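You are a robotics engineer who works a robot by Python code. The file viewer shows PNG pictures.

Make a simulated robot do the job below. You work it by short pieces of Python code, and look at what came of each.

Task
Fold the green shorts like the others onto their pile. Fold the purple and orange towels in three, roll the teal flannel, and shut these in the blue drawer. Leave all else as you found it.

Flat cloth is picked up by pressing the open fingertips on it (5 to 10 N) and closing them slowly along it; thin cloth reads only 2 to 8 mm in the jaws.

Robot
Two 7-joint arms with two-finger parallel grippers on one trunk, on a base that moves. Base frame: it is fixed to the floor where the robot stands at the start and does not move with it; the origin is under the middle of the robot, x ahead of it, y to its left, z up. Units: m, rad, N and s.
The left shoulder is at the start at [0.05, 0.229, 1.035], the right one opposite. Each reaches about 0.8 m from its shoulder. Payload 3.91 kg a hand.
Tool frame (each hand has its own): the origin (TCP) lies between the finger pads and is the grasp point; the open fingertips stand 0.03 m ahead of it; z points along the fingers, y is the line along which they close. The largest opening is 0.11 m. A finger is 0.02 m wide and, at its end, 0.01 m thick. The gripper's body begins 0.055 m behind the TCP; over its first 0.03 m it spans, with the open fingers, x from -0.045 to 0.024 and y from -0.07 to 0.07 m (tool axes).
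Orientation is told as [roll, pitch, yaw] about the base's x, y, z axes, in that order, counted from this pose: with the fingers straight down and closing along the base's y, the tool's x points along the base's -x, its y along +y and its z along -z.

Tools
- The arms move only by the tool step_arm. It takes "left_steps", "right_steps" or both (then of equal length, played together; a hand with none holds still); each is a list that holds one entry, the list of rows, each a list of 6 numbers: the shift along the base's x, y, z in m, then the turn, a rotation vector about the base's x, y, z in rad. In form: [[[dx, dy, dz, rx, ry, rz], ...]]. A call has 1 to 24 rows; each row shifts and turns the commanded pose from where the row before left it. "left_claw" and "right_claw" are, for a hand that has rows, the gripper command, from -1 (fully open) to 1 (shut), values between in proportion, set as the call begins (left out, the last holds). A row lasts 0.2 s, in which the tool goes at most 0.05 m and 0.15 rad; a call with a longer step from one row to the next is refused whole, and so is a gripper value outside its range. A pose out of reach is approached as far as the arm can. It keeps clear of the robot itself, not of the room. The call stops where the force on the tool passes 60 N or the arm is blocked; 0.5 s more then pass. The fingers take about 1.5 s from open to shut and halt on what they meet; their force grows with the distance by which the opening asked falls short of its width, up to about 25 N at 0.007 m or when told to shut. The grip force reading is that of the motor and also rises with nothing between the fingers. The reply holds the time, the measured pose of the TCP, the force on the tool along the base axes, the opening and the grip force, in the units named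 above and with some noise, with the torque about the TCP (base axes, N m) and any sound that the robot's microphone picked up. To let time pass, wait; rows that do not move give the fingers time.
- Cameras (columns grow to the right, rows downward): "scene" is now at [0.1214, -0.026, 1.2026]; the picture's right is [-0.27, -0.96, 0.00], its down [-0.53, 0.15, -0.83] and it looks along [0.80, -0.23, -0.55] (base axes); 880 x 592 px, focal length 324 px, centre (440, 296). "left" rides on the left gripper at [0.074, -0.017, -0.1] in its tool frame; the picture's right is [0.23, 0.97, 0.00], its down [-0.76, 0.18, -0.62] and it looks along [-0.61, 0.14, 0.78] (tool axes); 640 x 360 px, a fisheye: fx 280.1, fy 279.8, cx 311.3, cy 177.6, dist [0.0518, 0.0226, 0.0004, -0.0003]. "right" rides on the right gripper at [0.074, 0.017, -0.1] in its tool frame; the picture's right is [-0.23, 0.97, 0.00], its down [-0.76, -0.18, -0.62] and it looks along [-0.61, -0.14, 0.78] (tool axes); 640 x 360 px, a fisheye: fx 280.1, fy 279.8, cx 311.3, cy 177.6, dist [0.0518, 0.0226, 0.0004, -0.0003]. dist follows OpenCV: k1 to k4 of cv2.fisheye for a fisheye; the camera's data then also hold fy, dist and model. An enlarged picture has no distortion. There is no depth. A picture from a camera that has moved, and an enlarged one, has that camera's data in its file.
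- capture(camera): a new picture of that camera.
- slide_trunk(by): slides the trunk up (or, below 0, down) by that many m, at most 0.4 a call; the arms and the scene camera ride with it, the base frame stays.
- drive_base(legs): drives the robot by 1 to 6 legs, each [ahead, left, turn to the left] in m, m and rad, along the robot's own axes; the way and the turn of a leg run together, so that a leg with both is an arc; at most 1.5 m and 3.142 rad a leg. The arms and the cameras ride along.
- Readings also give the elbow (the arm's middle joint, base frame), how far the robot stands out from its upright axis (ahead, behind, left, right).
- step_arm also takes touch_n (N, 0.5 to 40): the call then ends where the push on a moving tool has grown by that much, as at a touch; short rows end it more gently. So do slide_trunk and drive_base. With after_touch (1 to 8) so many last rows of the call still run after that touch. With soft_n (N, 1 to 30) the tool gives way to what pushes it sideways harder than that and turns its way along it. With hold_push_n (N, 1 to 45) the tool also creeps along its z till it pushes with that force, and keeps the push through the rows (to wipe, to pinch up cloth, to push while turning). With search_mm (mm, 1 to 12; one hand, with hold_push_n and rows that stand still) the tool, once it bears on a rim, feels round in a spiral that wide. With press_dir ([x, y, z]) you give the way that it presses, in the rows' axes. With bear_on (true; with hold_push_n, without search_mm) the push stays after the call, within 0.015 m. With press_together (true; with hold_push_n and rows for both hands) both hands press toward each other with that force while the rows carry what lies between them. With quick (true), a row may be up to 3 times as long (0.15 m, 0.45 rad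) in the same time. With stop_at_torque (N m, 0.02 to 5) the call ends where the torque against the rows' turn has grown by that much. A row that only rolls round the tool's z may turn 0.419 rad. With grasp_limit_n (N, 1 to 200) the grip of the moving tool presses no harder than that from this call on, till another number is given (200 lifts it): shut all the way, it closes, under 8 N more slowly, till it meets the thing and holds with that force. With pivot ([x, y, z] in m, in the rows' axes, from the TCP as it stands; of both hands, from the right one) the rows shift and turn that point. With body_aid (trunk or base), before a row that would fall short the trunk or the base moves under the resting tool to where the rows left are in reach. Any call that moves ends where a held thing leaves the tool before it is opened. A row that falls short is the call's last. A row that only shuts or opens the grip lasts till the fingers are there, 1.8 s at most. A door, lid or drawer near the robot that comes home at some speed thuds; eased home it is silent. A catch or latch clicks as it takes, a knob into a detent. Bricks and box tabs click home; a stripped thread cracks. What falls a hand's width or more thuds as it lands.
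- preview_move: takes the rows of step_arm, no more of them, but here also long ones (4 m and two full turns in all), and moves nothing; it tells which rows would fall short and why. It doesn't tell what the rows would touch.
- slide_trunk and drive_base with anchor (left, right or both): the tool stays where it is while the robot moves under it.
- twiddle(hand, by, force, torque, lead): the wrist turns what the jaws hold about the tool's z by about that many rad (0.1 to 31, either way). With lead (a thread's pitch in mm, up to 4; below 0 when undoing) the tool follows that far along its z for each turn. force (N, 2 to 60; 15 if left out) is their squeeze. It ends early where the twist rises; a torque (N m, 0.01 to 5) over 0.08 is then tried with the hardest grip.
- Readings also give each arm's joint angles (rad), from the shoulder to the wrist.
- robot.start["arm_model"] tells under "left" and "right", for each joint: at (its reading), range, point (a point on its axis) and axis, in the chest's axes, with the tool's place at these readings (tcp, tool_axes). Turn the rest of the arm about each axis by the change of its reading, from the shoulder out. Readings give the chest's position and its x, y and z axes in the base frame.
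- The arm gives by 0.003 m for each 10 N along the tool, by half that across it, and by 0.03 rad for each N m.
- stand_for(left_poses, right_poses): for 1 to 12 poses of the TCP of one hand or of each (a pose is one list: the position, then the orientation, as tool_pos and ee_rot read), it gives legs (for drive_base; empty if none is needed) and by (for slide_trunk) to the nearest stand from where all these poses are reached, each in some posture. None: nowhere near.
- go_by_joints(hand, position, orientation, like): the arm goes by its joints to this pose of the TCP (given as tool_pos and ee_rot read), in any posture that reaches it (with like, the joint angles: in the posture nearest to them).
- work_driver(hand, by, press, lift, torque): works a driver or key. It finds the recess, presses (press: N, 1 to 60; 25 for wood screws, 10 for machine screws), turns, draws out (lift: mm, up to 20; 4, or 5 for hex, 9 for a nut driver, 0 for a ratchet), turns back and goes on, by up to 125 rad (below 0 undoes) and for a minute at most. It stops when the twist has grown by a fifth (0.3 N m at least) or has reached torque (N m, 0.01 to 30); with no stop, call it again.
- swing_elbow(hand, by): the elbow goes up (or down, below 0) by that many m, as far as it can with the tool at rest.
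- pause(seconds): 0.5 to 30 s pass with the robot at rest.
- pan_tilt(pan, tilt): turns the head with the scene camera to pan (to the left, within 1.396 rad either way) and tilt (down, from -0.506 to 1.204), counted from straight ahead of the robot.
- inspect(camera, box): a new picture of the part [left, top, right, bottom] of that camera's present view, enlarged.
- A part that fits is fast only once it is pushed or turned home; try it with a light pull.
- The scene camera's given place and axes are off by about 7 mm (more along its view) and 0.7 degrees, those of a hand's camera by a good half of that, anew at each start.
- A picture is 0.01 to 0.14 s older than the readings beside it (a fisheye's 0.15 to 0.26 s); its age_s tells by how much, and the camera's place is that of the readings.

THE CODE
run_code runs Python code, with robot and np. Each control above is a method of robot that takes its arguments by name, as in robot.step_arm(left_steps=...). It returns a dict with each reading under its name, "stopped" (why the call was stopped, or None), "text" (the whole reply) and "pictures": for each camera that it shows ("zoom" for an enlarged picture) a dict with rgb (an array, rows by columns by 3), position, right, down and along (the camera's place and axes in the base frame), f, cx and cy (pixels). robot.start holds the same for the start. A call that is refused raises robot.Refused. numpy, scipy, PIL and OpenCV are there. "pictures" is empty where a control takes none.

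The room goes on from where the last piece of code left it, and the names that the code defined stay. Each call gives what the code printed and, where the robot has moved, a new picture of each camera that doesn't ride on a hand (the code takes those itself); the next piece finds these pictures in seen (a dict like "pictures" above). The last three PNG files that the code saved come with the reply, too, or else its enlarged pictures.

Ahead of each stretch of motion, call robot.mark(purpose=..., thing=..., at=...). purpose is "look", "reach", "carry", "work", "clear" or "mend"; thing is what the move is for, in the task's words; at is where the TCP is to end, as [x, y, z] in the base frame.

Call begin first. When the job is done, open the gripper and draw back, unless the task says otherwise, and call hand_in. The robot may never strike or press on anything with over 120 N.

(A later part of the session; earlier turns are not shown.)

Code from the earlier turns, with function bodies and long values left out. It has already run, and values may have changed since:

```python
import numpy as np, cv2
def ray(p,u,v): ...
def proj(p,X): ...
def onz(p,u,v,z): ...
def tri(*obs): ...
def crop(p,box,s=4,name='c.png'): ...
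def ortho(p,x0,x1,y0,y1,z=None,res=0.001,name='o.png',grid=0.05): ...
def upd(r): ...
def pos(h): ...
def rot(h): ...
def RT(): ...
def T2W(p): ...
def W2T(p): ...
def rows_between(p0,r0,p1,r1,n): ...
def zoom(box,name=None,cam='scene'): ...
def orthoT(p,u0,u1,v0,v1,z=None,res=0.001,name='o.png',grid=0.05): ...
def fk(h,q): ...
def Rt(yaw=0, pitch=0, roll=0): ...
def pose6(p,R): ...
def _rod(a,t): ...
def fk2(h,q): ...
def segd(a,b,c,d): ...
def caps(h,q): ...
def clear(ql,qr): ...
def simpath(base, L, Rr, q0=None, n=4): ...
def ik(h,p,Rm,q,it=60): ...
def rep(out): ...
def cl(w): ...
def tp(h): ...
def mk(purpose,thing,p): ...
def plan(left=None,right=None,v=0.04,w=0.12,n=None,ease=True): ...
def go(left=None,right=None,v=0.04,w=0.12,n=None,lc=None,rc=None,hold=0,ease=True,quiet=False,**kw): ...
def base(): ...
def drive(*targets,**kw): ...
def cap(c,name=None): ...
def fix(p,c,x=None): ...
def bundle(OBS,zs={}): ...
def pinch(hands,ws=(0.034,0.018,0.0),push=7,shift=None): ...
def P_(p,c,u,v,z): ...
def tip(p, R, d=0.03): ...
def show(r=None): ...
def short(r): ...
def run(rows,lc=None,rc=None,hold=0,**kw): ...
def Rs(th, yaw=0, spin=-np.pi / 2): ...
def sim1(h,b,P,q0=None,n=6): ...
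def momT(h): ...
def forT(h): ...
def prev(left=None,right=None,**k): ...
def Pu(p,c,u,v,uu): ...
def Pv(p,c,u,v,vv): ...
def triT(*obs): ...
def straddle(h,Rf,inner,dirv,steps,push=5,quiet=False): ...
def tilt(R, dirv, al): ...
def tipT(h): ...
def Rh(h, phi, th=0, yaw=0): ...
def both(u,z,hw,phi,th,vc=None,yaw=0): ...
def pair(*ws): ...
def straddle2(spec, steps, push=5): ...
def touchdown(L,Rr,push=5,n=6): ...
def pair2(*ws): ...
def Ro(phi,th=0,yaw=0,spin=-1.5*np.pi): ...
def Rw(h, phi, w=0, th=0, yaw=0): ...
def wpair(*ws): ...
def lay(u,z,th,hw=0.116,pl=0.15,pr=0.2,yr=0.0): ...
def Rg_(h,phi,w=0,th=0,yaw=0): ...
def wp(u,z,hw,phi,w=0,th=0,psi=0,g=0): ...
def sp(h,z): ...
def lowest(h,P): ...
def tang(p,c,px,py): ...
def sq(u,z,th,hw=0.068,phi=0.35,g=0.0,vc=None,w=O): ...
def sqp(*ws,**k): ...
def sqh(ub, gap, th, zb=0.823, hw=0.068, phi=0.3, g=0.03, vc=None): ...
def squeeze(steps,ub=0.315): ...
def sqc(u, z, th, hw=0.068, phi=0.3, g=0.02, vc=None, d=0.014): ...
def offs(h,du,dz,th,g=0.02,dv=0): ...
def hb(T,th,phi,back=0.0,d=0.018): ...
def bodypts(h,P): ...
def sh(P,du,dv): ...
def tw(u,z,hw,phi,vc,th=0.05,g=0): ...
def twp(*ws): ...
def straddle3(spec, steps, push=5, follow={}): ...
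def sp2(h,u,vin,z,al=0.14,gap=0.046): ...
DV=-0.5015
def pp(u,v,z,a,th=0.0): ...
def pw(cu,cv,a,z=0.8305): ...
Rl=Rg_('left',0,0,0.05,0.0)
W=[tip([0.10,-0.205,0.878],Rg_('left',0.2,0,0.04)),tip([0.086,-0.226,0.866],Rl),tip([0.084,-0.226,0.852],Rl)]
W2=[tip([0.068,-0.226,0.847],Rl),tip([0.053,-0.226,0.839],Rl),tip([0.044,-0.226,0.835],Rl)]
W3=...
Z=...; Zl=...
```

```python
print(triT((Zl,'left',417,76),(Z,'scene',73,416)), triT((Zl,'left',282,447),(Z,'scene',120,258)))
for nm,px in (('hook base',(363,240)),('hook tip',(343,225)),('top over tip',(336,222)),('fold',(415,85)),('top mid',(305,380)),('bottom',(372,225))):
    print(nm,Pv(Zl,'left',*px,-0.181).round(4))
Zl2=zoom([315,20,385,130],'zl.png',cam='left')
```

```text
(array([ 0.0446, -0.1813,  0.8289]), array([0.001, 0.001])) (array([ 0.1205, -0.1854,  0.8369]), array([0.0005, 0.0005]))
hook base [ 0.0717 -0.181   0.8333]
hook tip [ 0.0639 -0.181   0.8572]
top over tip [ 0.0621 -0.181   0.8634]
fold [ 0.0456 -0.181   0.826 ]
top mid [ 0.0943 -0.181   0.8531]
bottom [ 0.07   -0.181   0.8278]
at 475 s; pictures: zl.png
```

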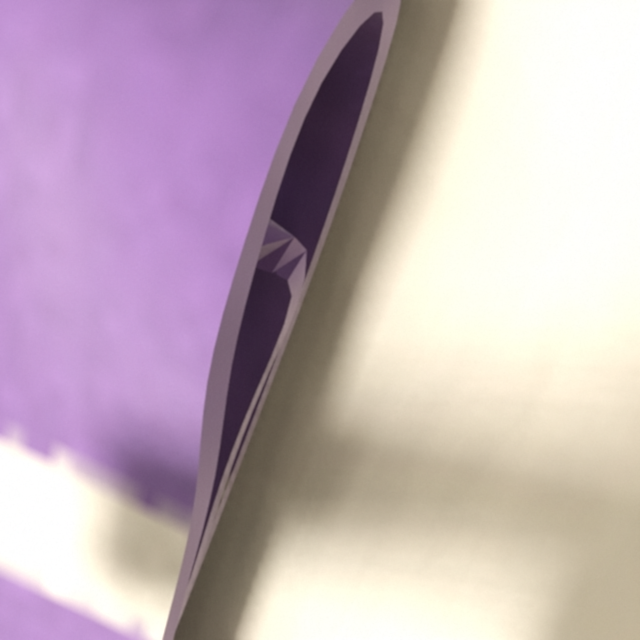

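```python
W=[tip([0.088,-0.212,0.875],Rg_('left',0.12,0,0.05)),tip([0.073,-0.224,0.862],Rl),tip([0.071,-0.224,0.848],Rl)]
W2=[tip([0.064,-0.224,0.838],Rl),tip([0.058,-0.224,0.8295],Rl)]
W3=[tip([0.06,-0.222,0.858],Rl),tip([0.09,-0.195,0.872],Rg_('left',0.2,0,0.05)),tip([0.112,-0.185,0.862],Rg_('left',0.3,0,0.05))]
mk('mend','purple towel',W2[-1][0])
if prev(W+W2+W3):
    go(W,v=0.025,quiet=True); go(W2,v=0.006,quiet=True); print(forT('left'))
    mk('reach','purple towel',[0.11,-0.195,0.855])
    go(W3,v=0.025,quiet=True)
    Lc=cap('left'); Zl=zoom([230,0,430,200],'zl.png',cam='left'); Z=zoom([290,230,470,335],'z.png')
```

```text
10 rows: every row is in reach
[2.3502 0.5259 3.2   ]
at 480 s; pictures: scene, zl.png, z.png
```

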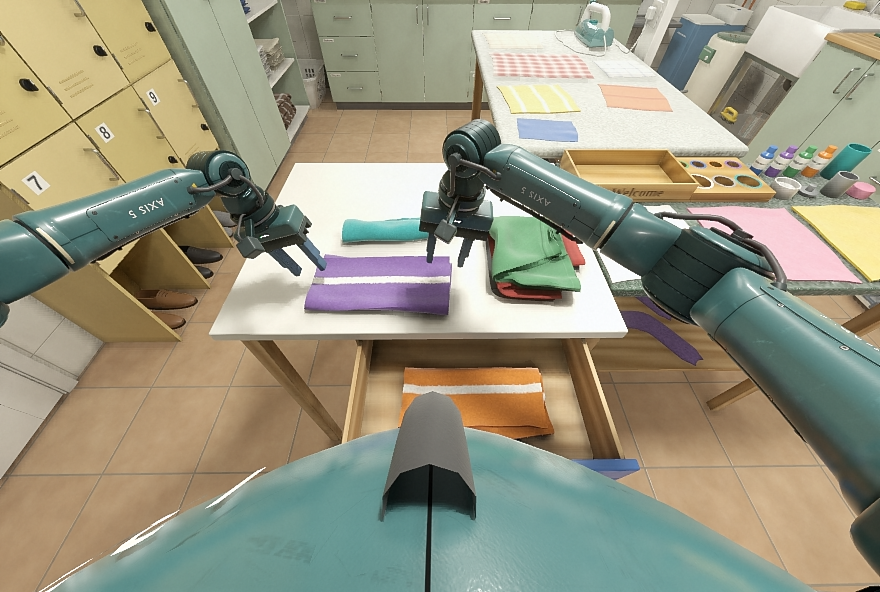

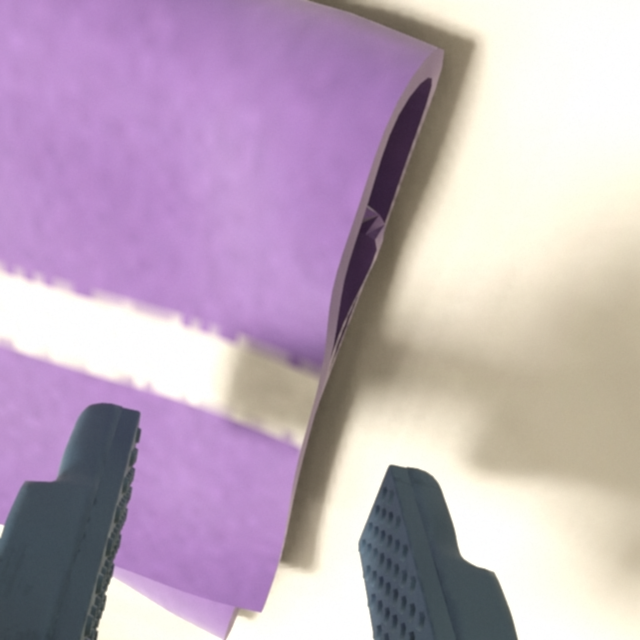

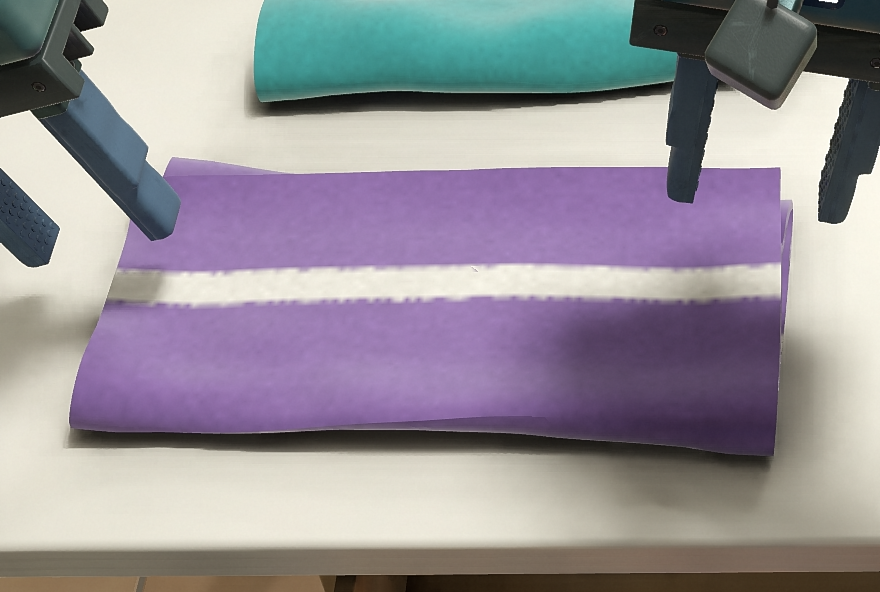

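```python
Zl2=zoom([325,45,365,105],'zl.png',cam='left')
print(triT((Zl,'left',442,51),(Z,'scene',70,427)), triT((Zl,'left',298,445),(Z,'scene',118,268)))
for nm,px in (('hook base',(383,232)),('hook top',(367,208)),('fold',(438,60)),('top',(372,180)),('top2',(332,310))):
    print(nm,Pv(Zl,'left',*px,-0.1825).round(4))
```

```text
(array([ 0.041 , -0.1808,  0.8271]), array([0.0005, 0.0005])) (array([ 0.1168, -0.1847,  0.8349]), array([0.0006, 0.0006]))
hook base [ 0.0743 -0.1825  0.8118]
hook top [ 0.062  -0.1825  0.8491]
fold [ 0.0435 -0.1825  0.8075]
top [ 0.0571 -0.1825  0.8528]
top2 [ 0.077  -0.1825  0.8566]
at 480 s; pictures: zl.png
```

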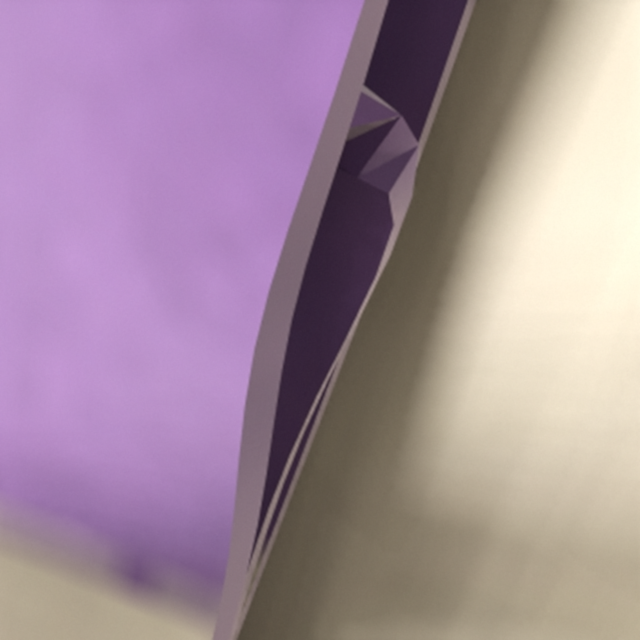

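```python
g=-0.025
SP={'left':(Rg_('left',0,0,0.05,g),np.array([-np.sin(g),np.cos(g),0])),'right':(Rg_('right',0,0,0.05,g),-np.array([-np.sin(g),np.cos(g),0]))}
WL=[sp2('left',0.114,-0.221,0.85,0.17),sp2('left',0.114,-0.221,0.838,0.17)]
WR=[sp2('right',0.106,-0.429,0.86,0.17),sp2('right',0.106,-0.429,0.836,0.17)]
if prev(WL,WR):
    go(WL,WR,v=0.025,quiet=True)
    touchdown([sp2('left',0.114,-0.221,0.819,0.17)],[sp2('right',0.106,-0.429,0.817,0.17)],push=5,n=4)
    straddle3(SP,[(0.035,0.19,0.035),(0.024,0.23,0.024),(0.015,0.28,0.015),(0.010,0.32,0.0)])
    Zl=zoom([220,20,420,220],'zl.png',cam='left'); Zr=zoom([210,20,410,220],'zr.png',cam='right'); Z=zoom([270,200,520,340],'z.png'); show(); print(tipT('left'),tipT('right'))
```

```text
4 rows: every row is in reach
left [ 0.114  -0.1983  0.8249] [1.5338 1.3219 4.1   ] [-0.1376  0.193  -0.02  ]
right [ 0.106  -0.4516  0.8241] [ 0.4201 -0.8506  5.3   ] [0.054  0.0478 0.01  ]
[('left', 0.0351, 0.3, np.float64(0.8249), 4.0, np.float64(-0.149)), ('right', 0.0354, 0.0, np.float64(0.8239), 3.7, np.float64(0.13))] None
[('left', 0.0238, 1.7, np.float64(0.8247), 5.3, np.float64(-0.129)), ('right', 0.0244, 2.2, np.float64(0.8235), 5.9, np.float64(0.146))] None
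[('left', 0.0165, 6.5, np.float64(0.8255), 5.7, np.float64(-0.081)), ('right', 0.0154, 2.5, np.float64(0.8248), 5.4, np.float64(0.1))] None
[('left', 0.0139, 23.6, np.float64(0.8255), 5.6, np.float64(-0.098)), ('right', 0.0084, 24.3, np.float64(0.8256), 5.6, np.float64(0.096))] None
left [ 0.1128 -0.2061  0.854 ] rpy [-0.31 -0.05 -0.01] F [1.0, 2.3, 5.6] gap 0.0139 23.6 q [ 1.19  0.69 -1.43  1.2  -1.54  1.18 -2.72]
right [ 0.1036 -0.4426  0.854 ] rpy [ 0.32 -0.06 -0.04] F [-0.1, -1.6, 5.6] gap 0.0084 24.3 q [ 1.05  0.22 -1.18  1.14 -1.96  1.3  -2.32]
stopped None t 486.8
[ 0.1142 -0.2154  0.8255] [ 0.1056 -0.4332  0.8256]
at 487 s; pictures: scene, zl.png, zr.png, z.png
```

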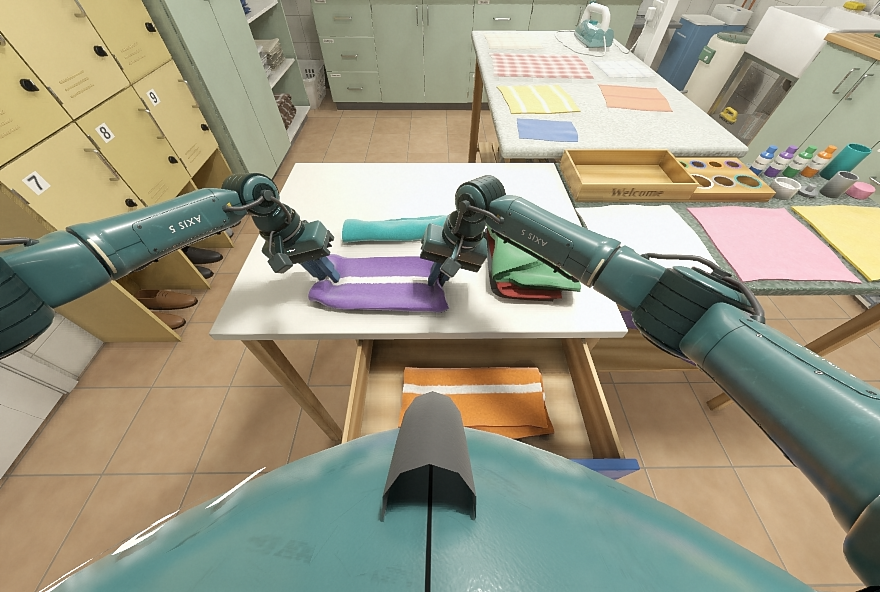

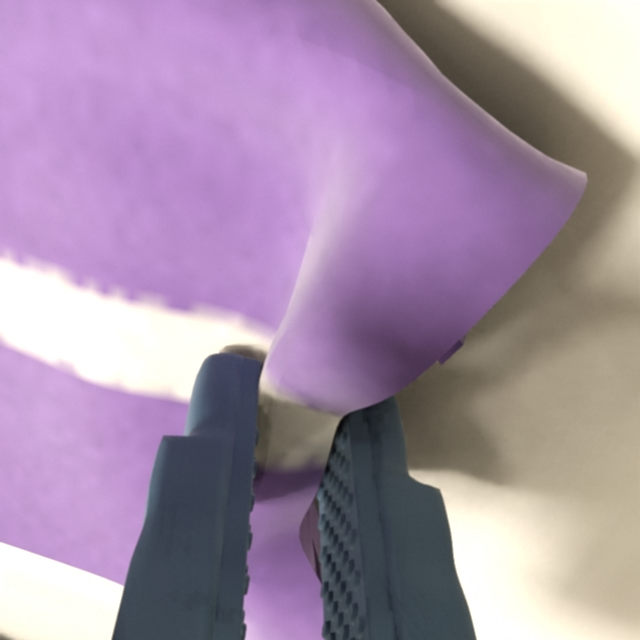

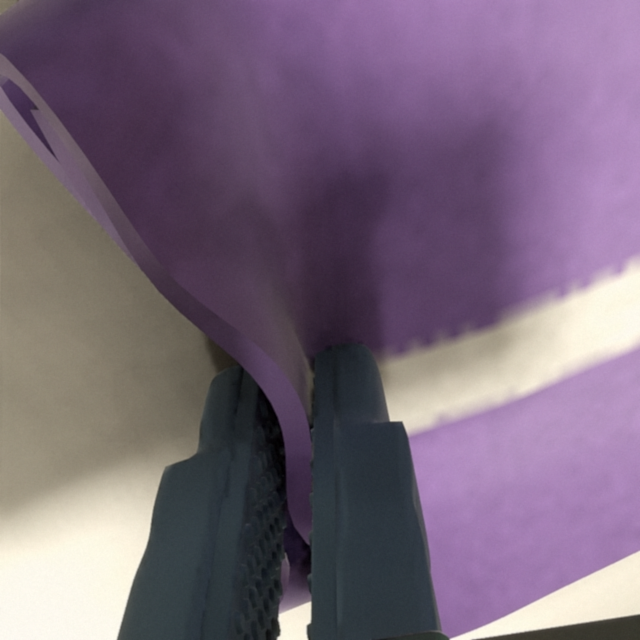

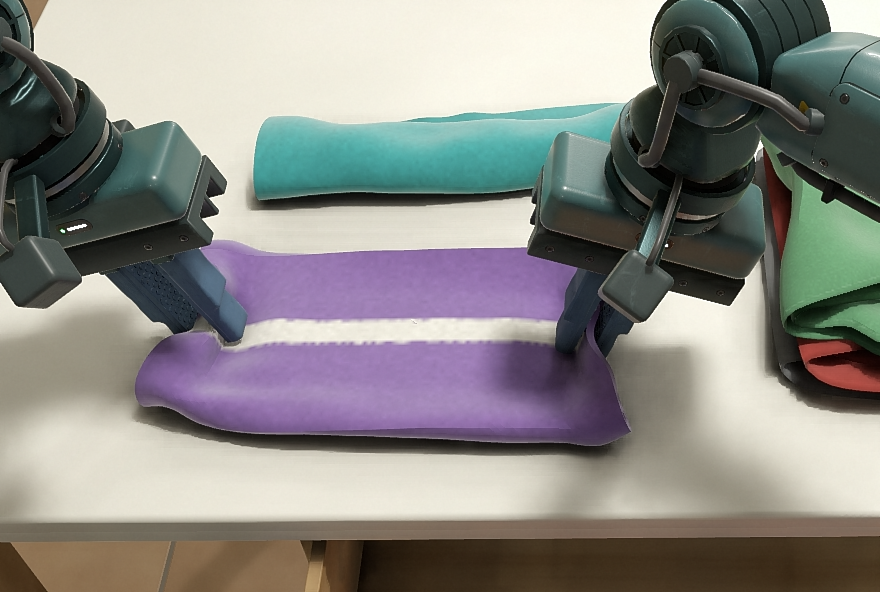

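```python
mk('carry','purple towel',[-0.08,-0.61,0.755])
HW=0.1085
L_,R_=twp((0.109,0.85,HW,0.36,-0.3245,0.05,-0.035),(0.098,0.90,HW,0.4,-0.328,0.05,-0.03),(0.02,0.905,HW,0.35,-0.36,0.06,-0.015),(-0.07,0.895,HW-0.001,0.25,-0.43,0.1),(-0.108,0.865,HW-0.002,0.12,-0.495,0.15),(-0.108,0.81,HW-0.002,0.05,DV,0.2),(-0.104,0.782,HW-0.002,0.04,DV,0.22))
rep(simpath(base(),L_,R_,n=5))
if prev(L_,R_,v=0.03):
    r=go(L_,R_,v=0.03,lc=1.0,rc=1.0)
    Z=zoom([330,300,640,480],'z.png'); Lc=cap('left','l.png'); Rc=cap('right','r.png')
```

```text
[0.    0.    0.117] [ 1.21  0.73 -1.4   1.25 -1.49  1.23 -2.75] [ 1.06  0.25 -1.15  1.2  -1.93  1.33 -2.31]
   [0.    0.    0.127] [ 1.27  0.8  -1.36  1.37 -1.44  1.29 -2.69] [ 1.1   0.31 -1.1   1.34 -1.88  1.4  -2.25]
   [0.    0.    0.115] [ 1.26  0.94 -1.4   1.8  -1.57  1.23 -2.36] [ 1.03  0.5  -1.11  1.75 -1.91  1.46 -2.05]
   [0.   0.   0.09] [ 1.25  0.85 -1.5   2.18 -1.87  1.28 -1.83] [ 0.92  0.78 -1.14  2.17 -1.98  1.5  -1.91]
   [0.    0.    0.059] [ 1.22  0.53 -1.61  2.18 -2.11  1.46 -1.48] [ 0.83  0.98 -1.2   2.33 -2.14  1.49 -1.89]
   [0.    0.    0.044] [ 1.14  0.45 -1.73  2.09 -2.29  1.45 -1.43] [ 0.73  0.94 -1.3   2.27 -2.38  1.44 -1.87]
   [0.    0.    0.042] [ 1.1   0.43 -1.77  2.02 -2.36  1.41 -1.43] [ 0.69  0.92 -1.34  2.2  -2.47  1.38 -1.87]
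18 rows: every row is in reach
left [-0.1104 -0.3947  0.8102] rpy [-0.04 -0.21 -0.  ] F [0.9, 0.4, 0.1] gap 0.0136 23.2 q [ 1.1   0.42 -1.77  2.   -2.35  1.4  -1.44]
right [-0.1098 -0.6093  0.8068] rpy [ 0.04 -0.21  0.  ] F [0.0, -0.2, -0.7] gap 0.0075 22.4 q [ 0.7   0.91 -1.35  2.18 -2.46  1.37 -1.88]
stopped None t 490.8
at 491 s; pictures: scene, z.png, l.png, r.png
```

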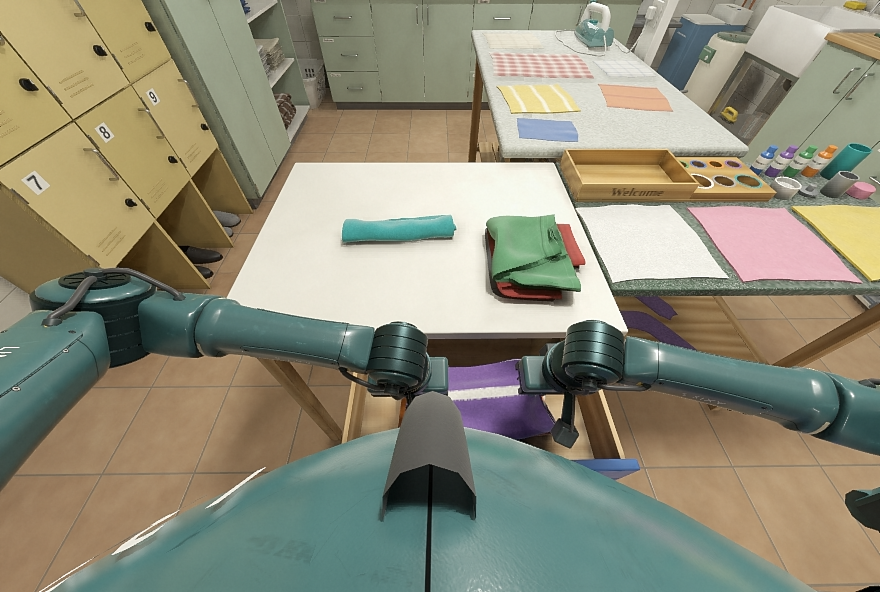

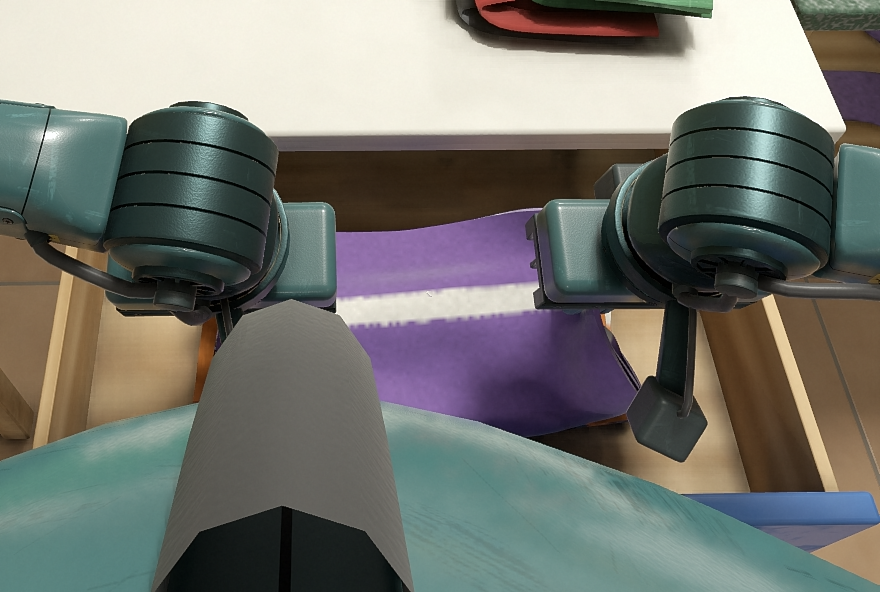

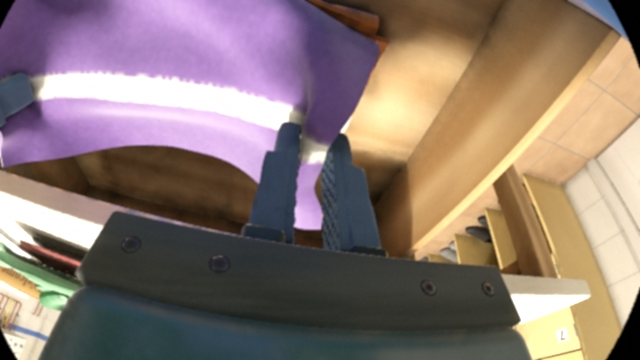

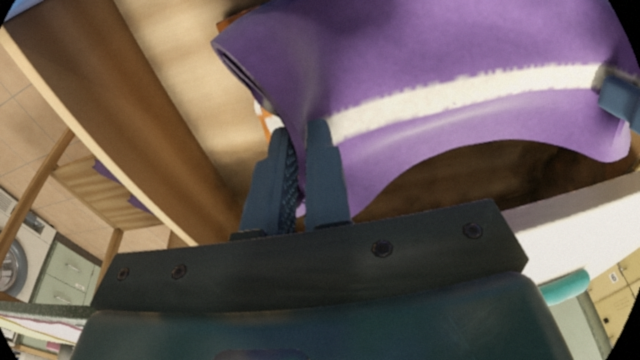

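```python
for nm,p,c,pts in (('right far',Rc,'right',[(400,172),(450,150),(490,141),(530,144)]),('left far',Lc,'left',[(80,153),(150,146),(200,154)]),('scene far',Z,'scene',[(360,232),(420,228),(480,217)]),('stripe r',Rc,'right',[(450,88),(520,78)]),('stripe s',Z,'scene',[(400,308)])):
    for q in pts:
        o,d=ray(fix(p,c),*q); o=W2T(o); d=RT().inv().apply(d); f=lambda z:(o+d*(z-o[2])/d[2]).round(3)
        print(nm,q,f(0.77),f(0.75),f(0.73))
```

```text
right far (400, 172) [-0.045 -0.547  0.77 ] [-0.02  -0.541  0.75 ] [ 0.006 -0.534  0.73 ]
right far (450, 150) [-0.058 -0.511  0.77 ] [-0.035 -0.498  0.75 ] [-0.011 -0.485  0.73 ]
right far (490, 141) [-0.059 -0.478  0.77 ] [-0.036 -0.46   0.75 ] [-0.012 -0.442  0.73 ]
right far (530, 144) [-0.046 -0.436  0.77 ] [-0.02  -0.411  0.75 ] [ 0.005 -0.386  0.73 ]
left far (80, 153) [-0.034 -0.582  0.77 ] [-0.006 -0.61   0.75 ] [ 0.023 -0.638  0.73 ]
left far (150, 146) [-0.061 -0.505  0.77 ] [-0.038 -0.521  0.75 ] [-0.014 -0.536  0.73 ]
left far (200, 154) [-0.064 -0.467  0.77 ] [-0.04  -0.476  0.75 ] [-0.017 -0.485  0.73 ]
scene far (360, 232) [-0.054 -0.47   0.77 ] [-0.045 -0.471  0.75 ] [-0.035 -0.473  0.73 ]
scene far (420, 228) [-0.052 -0.51   0.77 ] [-0.042 -0.513  0.75 ] [-0.032 -0.515  0.73 ]
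scene far (480, 217) [-0.044 -0.55   0.77 ] [-0.034 -0.555  0.75 ] [-0.024 -0.559  0.73 ]
stripe r (450, 88) [-0.111 -0.519  0.77 ] [-0.096 -0.507  0.75 ] [-0.081 -0.496  0.73 ]
stripe r (520, 78) [-0.111 -0.47   0.77 ] [-0.096 -0.451  0.75 ] [-0.081 -0.431  0.73 ]
stripe s (400, 308) [-0.106 -0.493  0.77 ] [-0.098 -0.495  0.75 ] [-0.09  -0.497  0.73 ]
at 491 s; pictures: none, as the robot has not moved
```

```python
HW=0.1085
L_,R_=twp((-0.085,0.778,HW,0.04,DV,0.1),(-0.076,0.763,HW,0.04,DV,0.03),(-0.080,0.745,HW,0.04,DV,0.0),(-0.089,0.729,HW,0.04,DV,0.02))
if prev(L_,R_,v=0.012):
    go(L_,R_,v=0.012,quiet=True)
    L_,R_=twp((-0.089,0.708,HW,0.05,DV,0.03))
    r=go(L_,R_,n=4,ease=False,touch_n=2.0); print(tipT('left'),tipT('right'))
    Z=zoom([330,300,640,480],'z.png'); Lc=cap('left','l.png'); Rc=cap('right','r.png')
```

```text
9 rows: every row is in reach
left [-0.0897 -0.3921  0.7531] rpy [-0.04 -0.03  0.  ] F [1.4, 0.7, 0.4] gap 0.0136 23.2 q [ 1.04  0.39 -1.76  1.72 -2.16  1.25 -1.67]
right [-0.0903 -0.6114  0.7523] rpy [ 0.04 -0.03 -0.  ] F [-0.1, -0.8, 0.5] gap 0.0075 22.5 q [ 0.71  0.8  -1.36  1.88 -2.26  1.31 -2.05]
stopped stopped in row 3 (right hand): the force on the tool changed by as much as was asked; the commanded pose now lies on the row's line, as far along as the tool got t 494.5
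[-0.0889 -0.3934  0.7231] [-0.0895 -0.6102  0.7223]
at 494 s; pictures: scene, z.png, l.png, r.png
```

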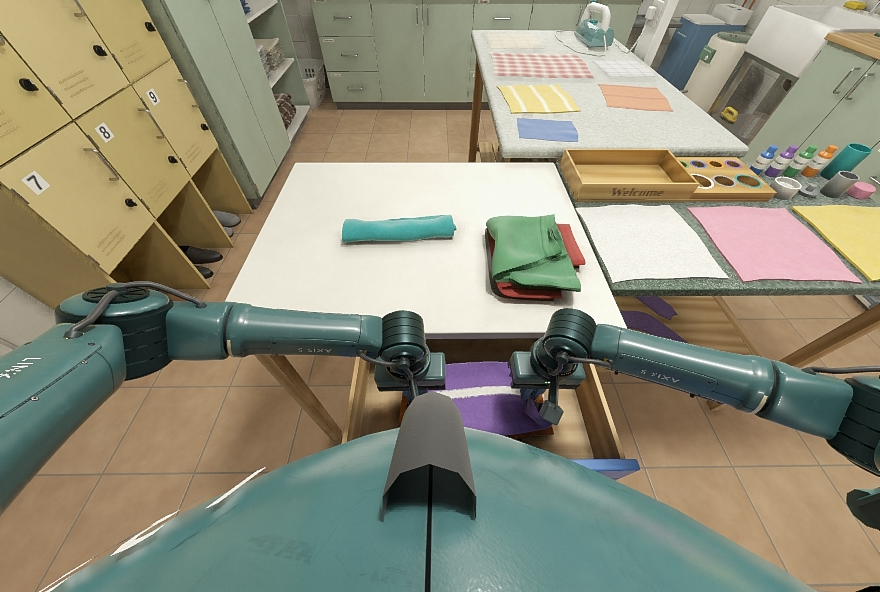

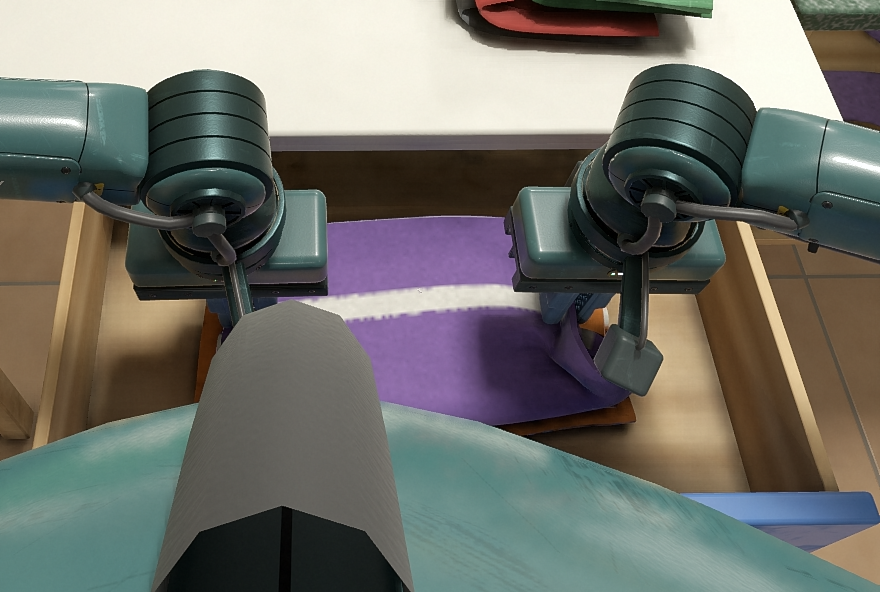

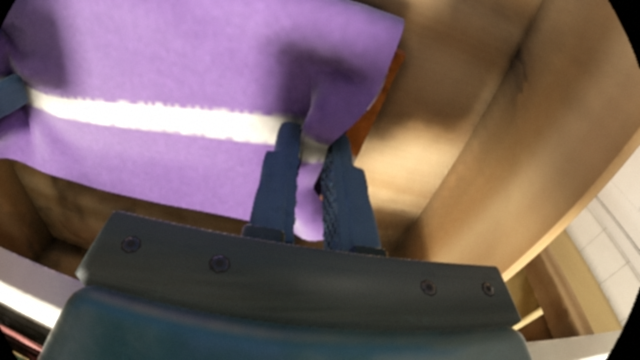

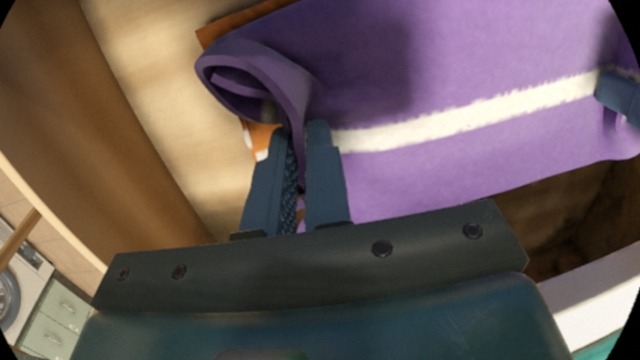

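```python
L_,R_=twp((-0.079,0.726,HW+0.0015,0.05,DV,0.03))
go(L_,R_,n=2,ease=False,quiet=True)
mk('clear','purple towel',[-0.09,-0.62,0.88])
L_,R_=twp((-0.079,0.728,0.121,0.03,DV,0.03))
run(plan(L_,R_,n=2,ease=False),lc=cl(0.05),rc=cl(0.05))
L_,R_=twp((-0.081,0.755,0.123,0.03,DV),(-0.075,0.86,0.123,0.05,DV))
go(L_,R_,v=0.03)
Z=zoom([330,300,640,480],'z.png'); Lc=cap('left','l.png'); Rc=cap('right','r.png')
```

```text
left [-0.0772 -0.377   0.8928] rpy [-0.05 -0.05 -0.  ] F [1.2, 0.4, 0.0] gap 0.0496 0.0 q [ 1.27  0.5  -1.6   1.99 -1.93  1.47 -1.64]
right [-0.0765 -0.6255  0.8905] rpy [ 0.05 -0.05 -0.  ] F [0.1, -0.1, -0.5] gap 0.0502 0.0 q [ 0.92  0.93 -1.21  2.13 -2.    1.55 -2.02]
stopped None t 499.1
at 499 s; pictures: scene, z.png, l.png, r.png
```

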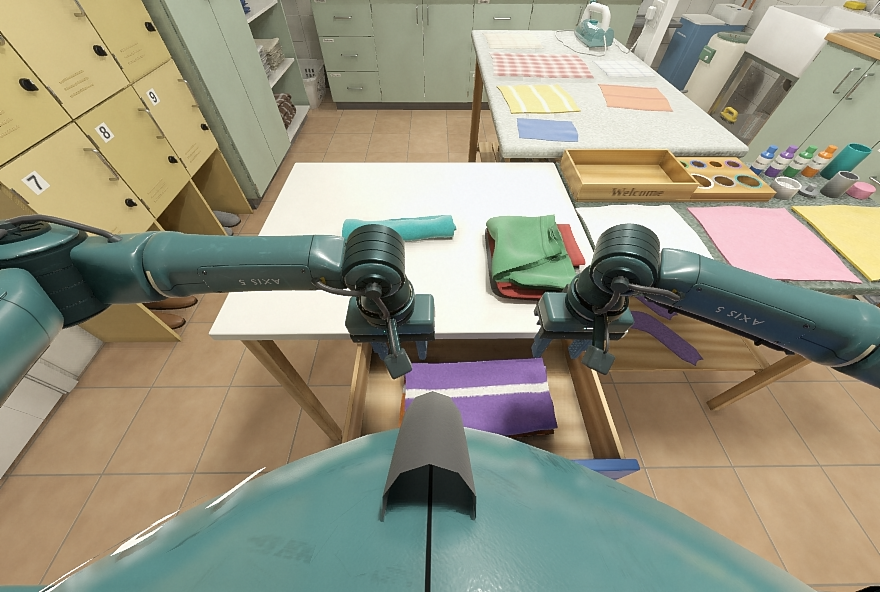

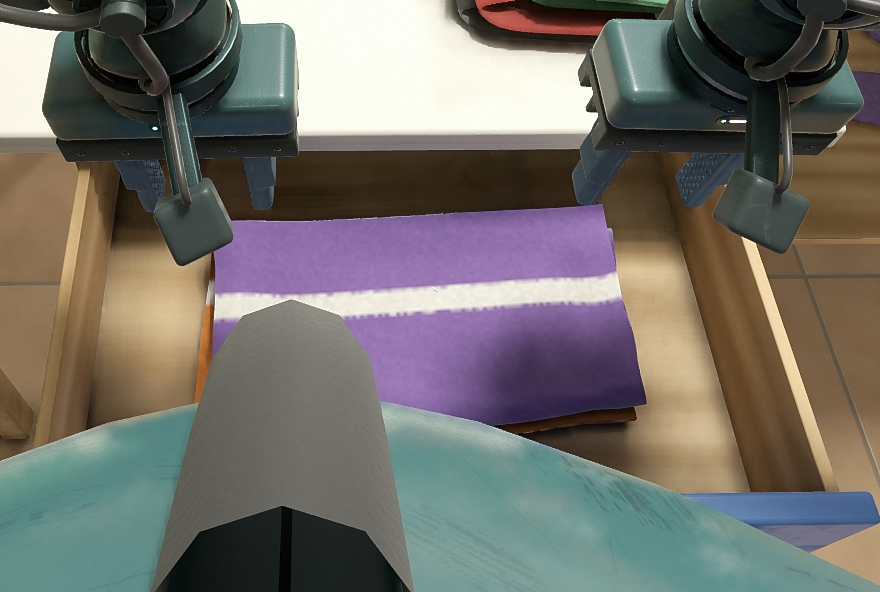

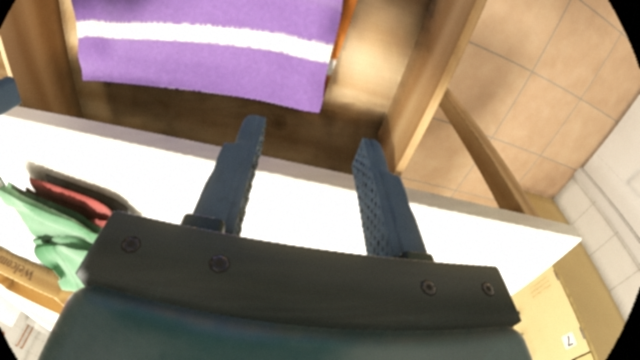

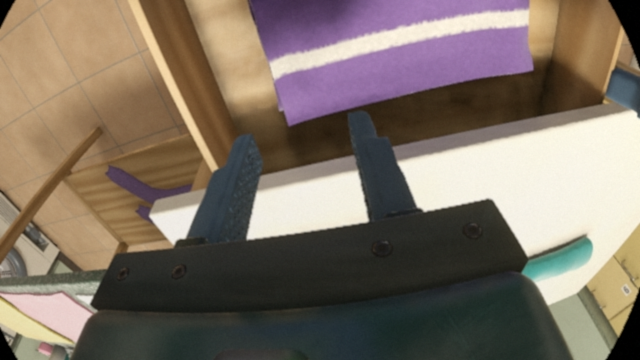

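```python
RV=-0.343
WL=[tip([0.0,-0.365,0.91],Rg_('left',0.05,0.9,0.15)),tip([0.14,-0.35,0.92],Rg_('left',0.02,2.1,0.4)),tip([0.262,RV,0.882],Rg_('left',0,np.pi,0.62,0.07))]
D1=[tip([0.277,RV,0.842],Rg_('left',0,np.pi,0.62,0.07))]
D2=[tip([0.21,RV-0.008,0.8405],Rg_('left',0,np.pi,0.45,0.035)),tip([0.14,RV-0.017,0.839],Rg_('left',0,np.pi,0.3,0.0))]
WR=[tip([-0.06,-0.61,0.90],Rg_('right',0.1,0.4,0.07)),tip([-0.03,-0.585,0.93],Rg_('right',0.2,1.0,0.1)),tip([0.0,-0.56,0.935],Rg_('right',0.25,np.pi/2,0.12))]
rep(simpath(base(),WL+D1+D2,WR+[WR[-1]]*3,n=8))
mk('reach','teal flannel',D1[0][0])
if prev(WL+D1+D2,WR+[WR[-1]]*3):
    go(WL,WR,w=0.14,lc=-1.0,rc=cl(0.078))
    Lc=cap('left','l.png')
    orthoT(fix(Lc,'left'),0.19,0.36,-0.52,-0.18,z=0.835,res=0.0004,name='o2.png',grid=0.02)
```

```text
[0.    0.    0.091] [ 1.29  0.51 -1.44  1.87 -1.94  1.55 -0.92] [ 0.96  0.9  -1.11  2.14 -1.92  1.61 -1.62]
   [0.    0.    0.138] [ 1.23  0.4  -1.3   1.5  -2.22  1.45 -0.01] [ 0.97  0.82 -1.    2.07 -1.87  1.62 -1.07]
   [0.    0.    0.146] [ 1.14  0.15 -1.14  0.93 -2.58  1.15  0.85] [ 0.96  0.72 -0.95  1.96 -1.91  1.62 -0.54]
   [0.    0.    0.155] [ 1.13  0.06 -1.15  0.7  -2.58  0.99  0.8 ] [ 0.96  0.72 -0.95  1.96 -1.91  1.62 -0.54]
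   [0.    0.    0.136] [ 1.07  0.18 -1.13  1.03 -2.49  1.26  0.82] [ 0.96  0.72 -0.95  1.96 -1.91  1.62 -0.54]
   [0.    0.    0.108] [ 1.01  0.26 -1.12  1.28 -2.4   1.46  0.88] [ 0.96  0.72 -0.95  1.96 -1.91  1.62 -0.54]
34 rows: every row is in reach
left [ 0.2451 -0.3453  0.906 ] rpy [ 0.    0.62 -3.07] F [1.2, 0.4, -0.4] gap 0.1099 0.1 q [ 1.15  0.14 -1.15  0.91 -2.56  1.14  0.85]
right [-0.0034 -0.5675  0.9637] rpy [ 0.13  0.25 -1.54] F [0.1, -0.5, -0.4] gap 0.078 0.0 q [ 0.97  0.72 -0.96  1.95 -1.91  1.61 -0.55]
stopped None t 505.2
at 505 s; pictures: scene, l.png, o2.png
```

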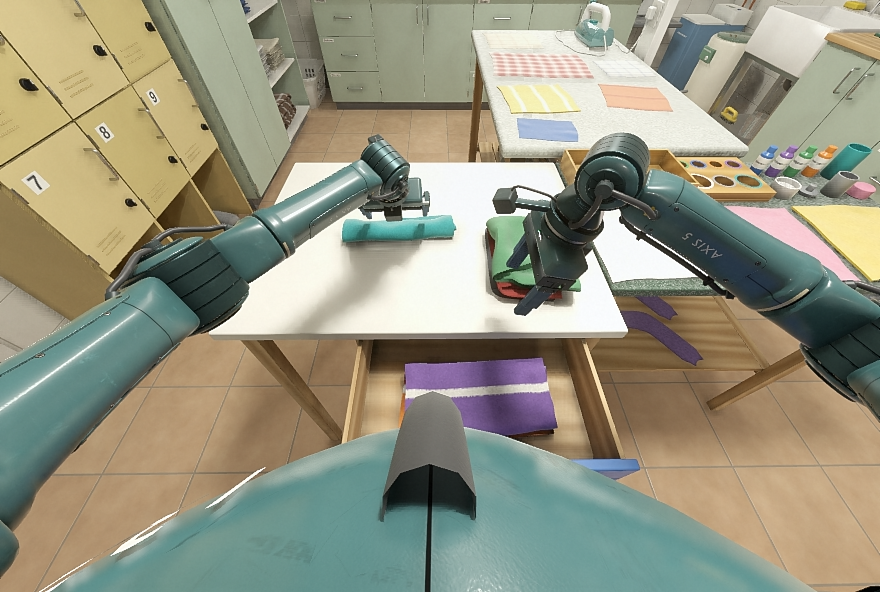

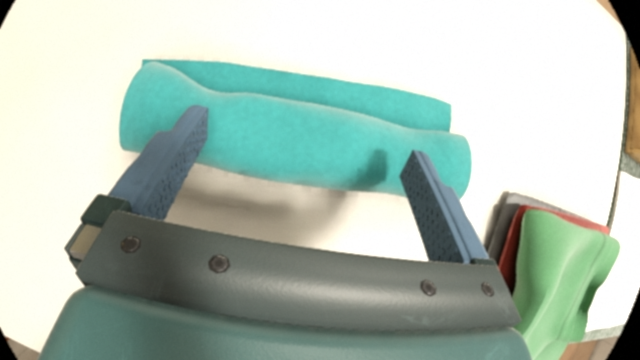

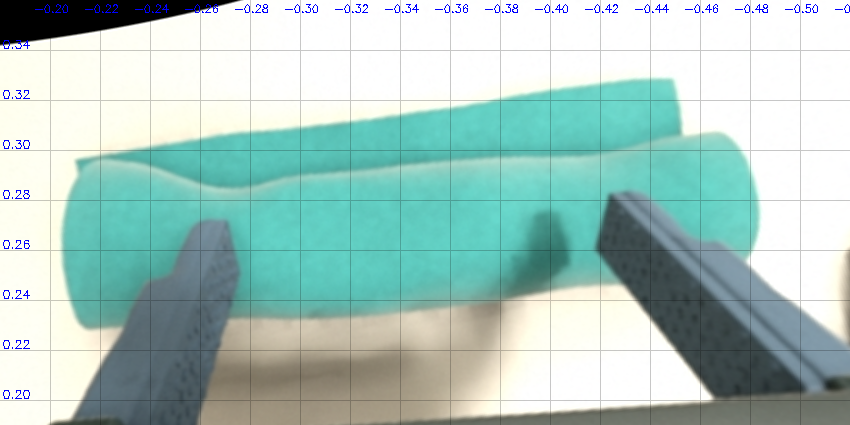

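```python
D1=[tip([0.283,RV,0.86],Rg_('left',0,np.pi,0.66,0.08)),tip([0.285,RV,0.840],Rg_('left',0,np.pi,0.66,0.08))]
D2=[tip([0.22,RV-0.008,0.839],Rg_('left',0,np.pi,0.5,0.04)),tip([0.15,RV-0.017,0.838],Rg_('left',0,np.pi,0.32,0.0))]
mk('carry','teal flannel',D2[-1][0])
if prev(D1+D2):
    go(D1,v=0.015,quiet=True); print(forT('left'))
    go(D2,v=0.018,quiet=True); print(forT('left'))
    Lc=cap('left','l.png'); Z=zoom([320,230,500,335],'z.png')
    orthoT(fix(Lc,'left'),0.06,0.23,-0.52,-0.18,z=0.835,res=0.0004,name='o2.png',grid=0.02)
```

```text
7 rows: every row is in reach
[0.8096 0.7173 2.1   ]
[2.2648 0.4132 2.4   ]
at 509 s; pictures: scene, l.png, z.png, o2.png
```

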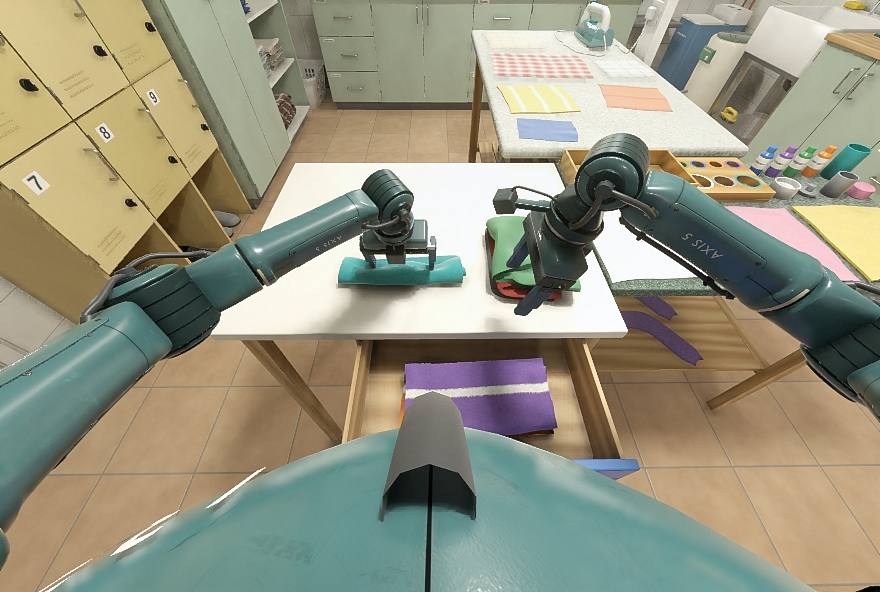

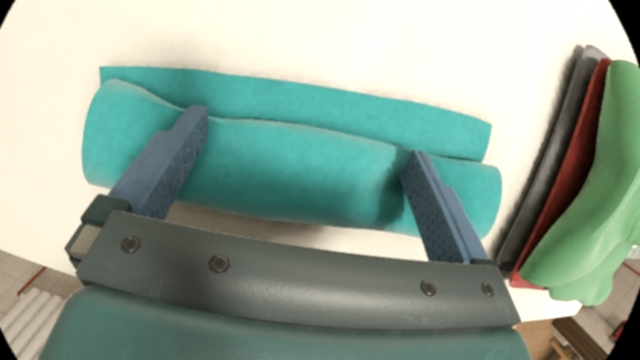

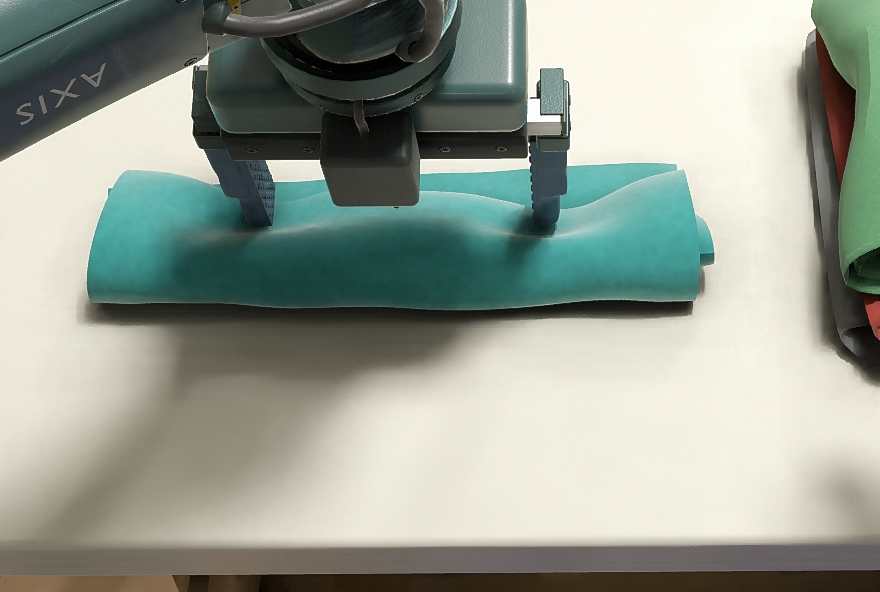

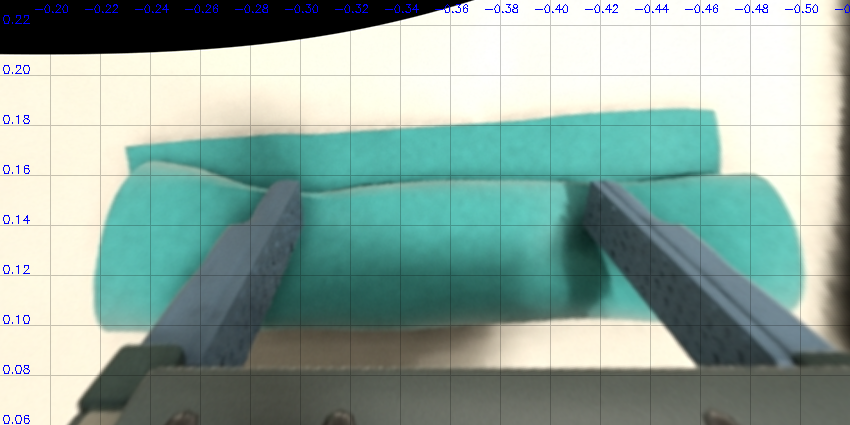

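```python
VC=-0.357; HWR=0.086; PH=0.18
def sqh2(ub,gap,th,zb=0.8225):
    return sqh(ub,gap,th,zb,hw=HWR,phi=PH,g=0.015)
a=sqh2(0.092,0.078,0.1,0.878); c=sqh2(0.092,0.078,0.1)
WL=[tip([0.148,-0.357,0.872],Rg_('left',0.0,np.pi+0.05,0.28)),tip([0.138,-0.30,0.893],Rg_('left',0.1,4.0,0.18)),a[0],c[0]]
WR=[tip([0.005,-0.555,0.935],rot('right')),tip([0.07,-0.49,0.925],Rg_('right',0.2,np.pi/2,0.11)),a[1],c[1]]
rep(simpath(base(),WL,WR,n=8))
mk('reach','teal flannel',c[1][0])
if prev(WL,WR):
    rows=plan(WL,WR,0.025,0.13)
    r=run({h:x[:3] for h,x in rows.items()})
    r=run({h:x[3:] for h,x in rows.items()},lc=cl(0.078)); show()
    Z=zoom([320,230,500,335],'z.png'); Lc=cap('left','l.png'); Rc=cap('right','r.png')
```

```text
[0.    0.    0.107] [ 1.11  0.27 -1.16  1.27 -2.29  1.5   0.93] [ 0.98  0.7  -0.97  1.94 -1.91  1.61 -0.54]
   [0.    0.    0.089] [ 1.03  0.39 -0.92  1.33 -2.21  1.61  1.55] [ 1.1   0.4  -1.06  1.57 -2.    1.62 -0.59]
   [0.    0.    0.065] [ 0.94  0.41 -0.75  1.3  -2.2   1.67  2.14] [ 1.16  0.15 -1.13  1.09 -2.06  1.49 -0.78]
   [0.    0.    0.065] [ 0.87  0.39 -0.77  1.23 -2.24  1.55  2.1 ] [ 1.09  0.12 -1.16  1.   -2.09  1.38 -0.83]
18 rows: every row is in reach
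left [ 0.1268 -0.266   0.8565] rpy [ 0.11 -0.18 -1.58] F [1.2, 0.2, 0.2] gap 0.078 0.1 q [ 0.87  0.39 -0.78  1.22 -2.24  1.54  2.09]
right [ 0.1295 -0.4484  0.8554] rpy [ 0.1   0.18 -1.54] F [0.1, -0.4, -0.4] gap 0.078 0.2 q [ 1.09  0.12 -1.16  0.98 -2.09  1.38 -0.84]
stopped None t 513.5
at 514 s; pictures: scene, z.png, l.png, r.png
```

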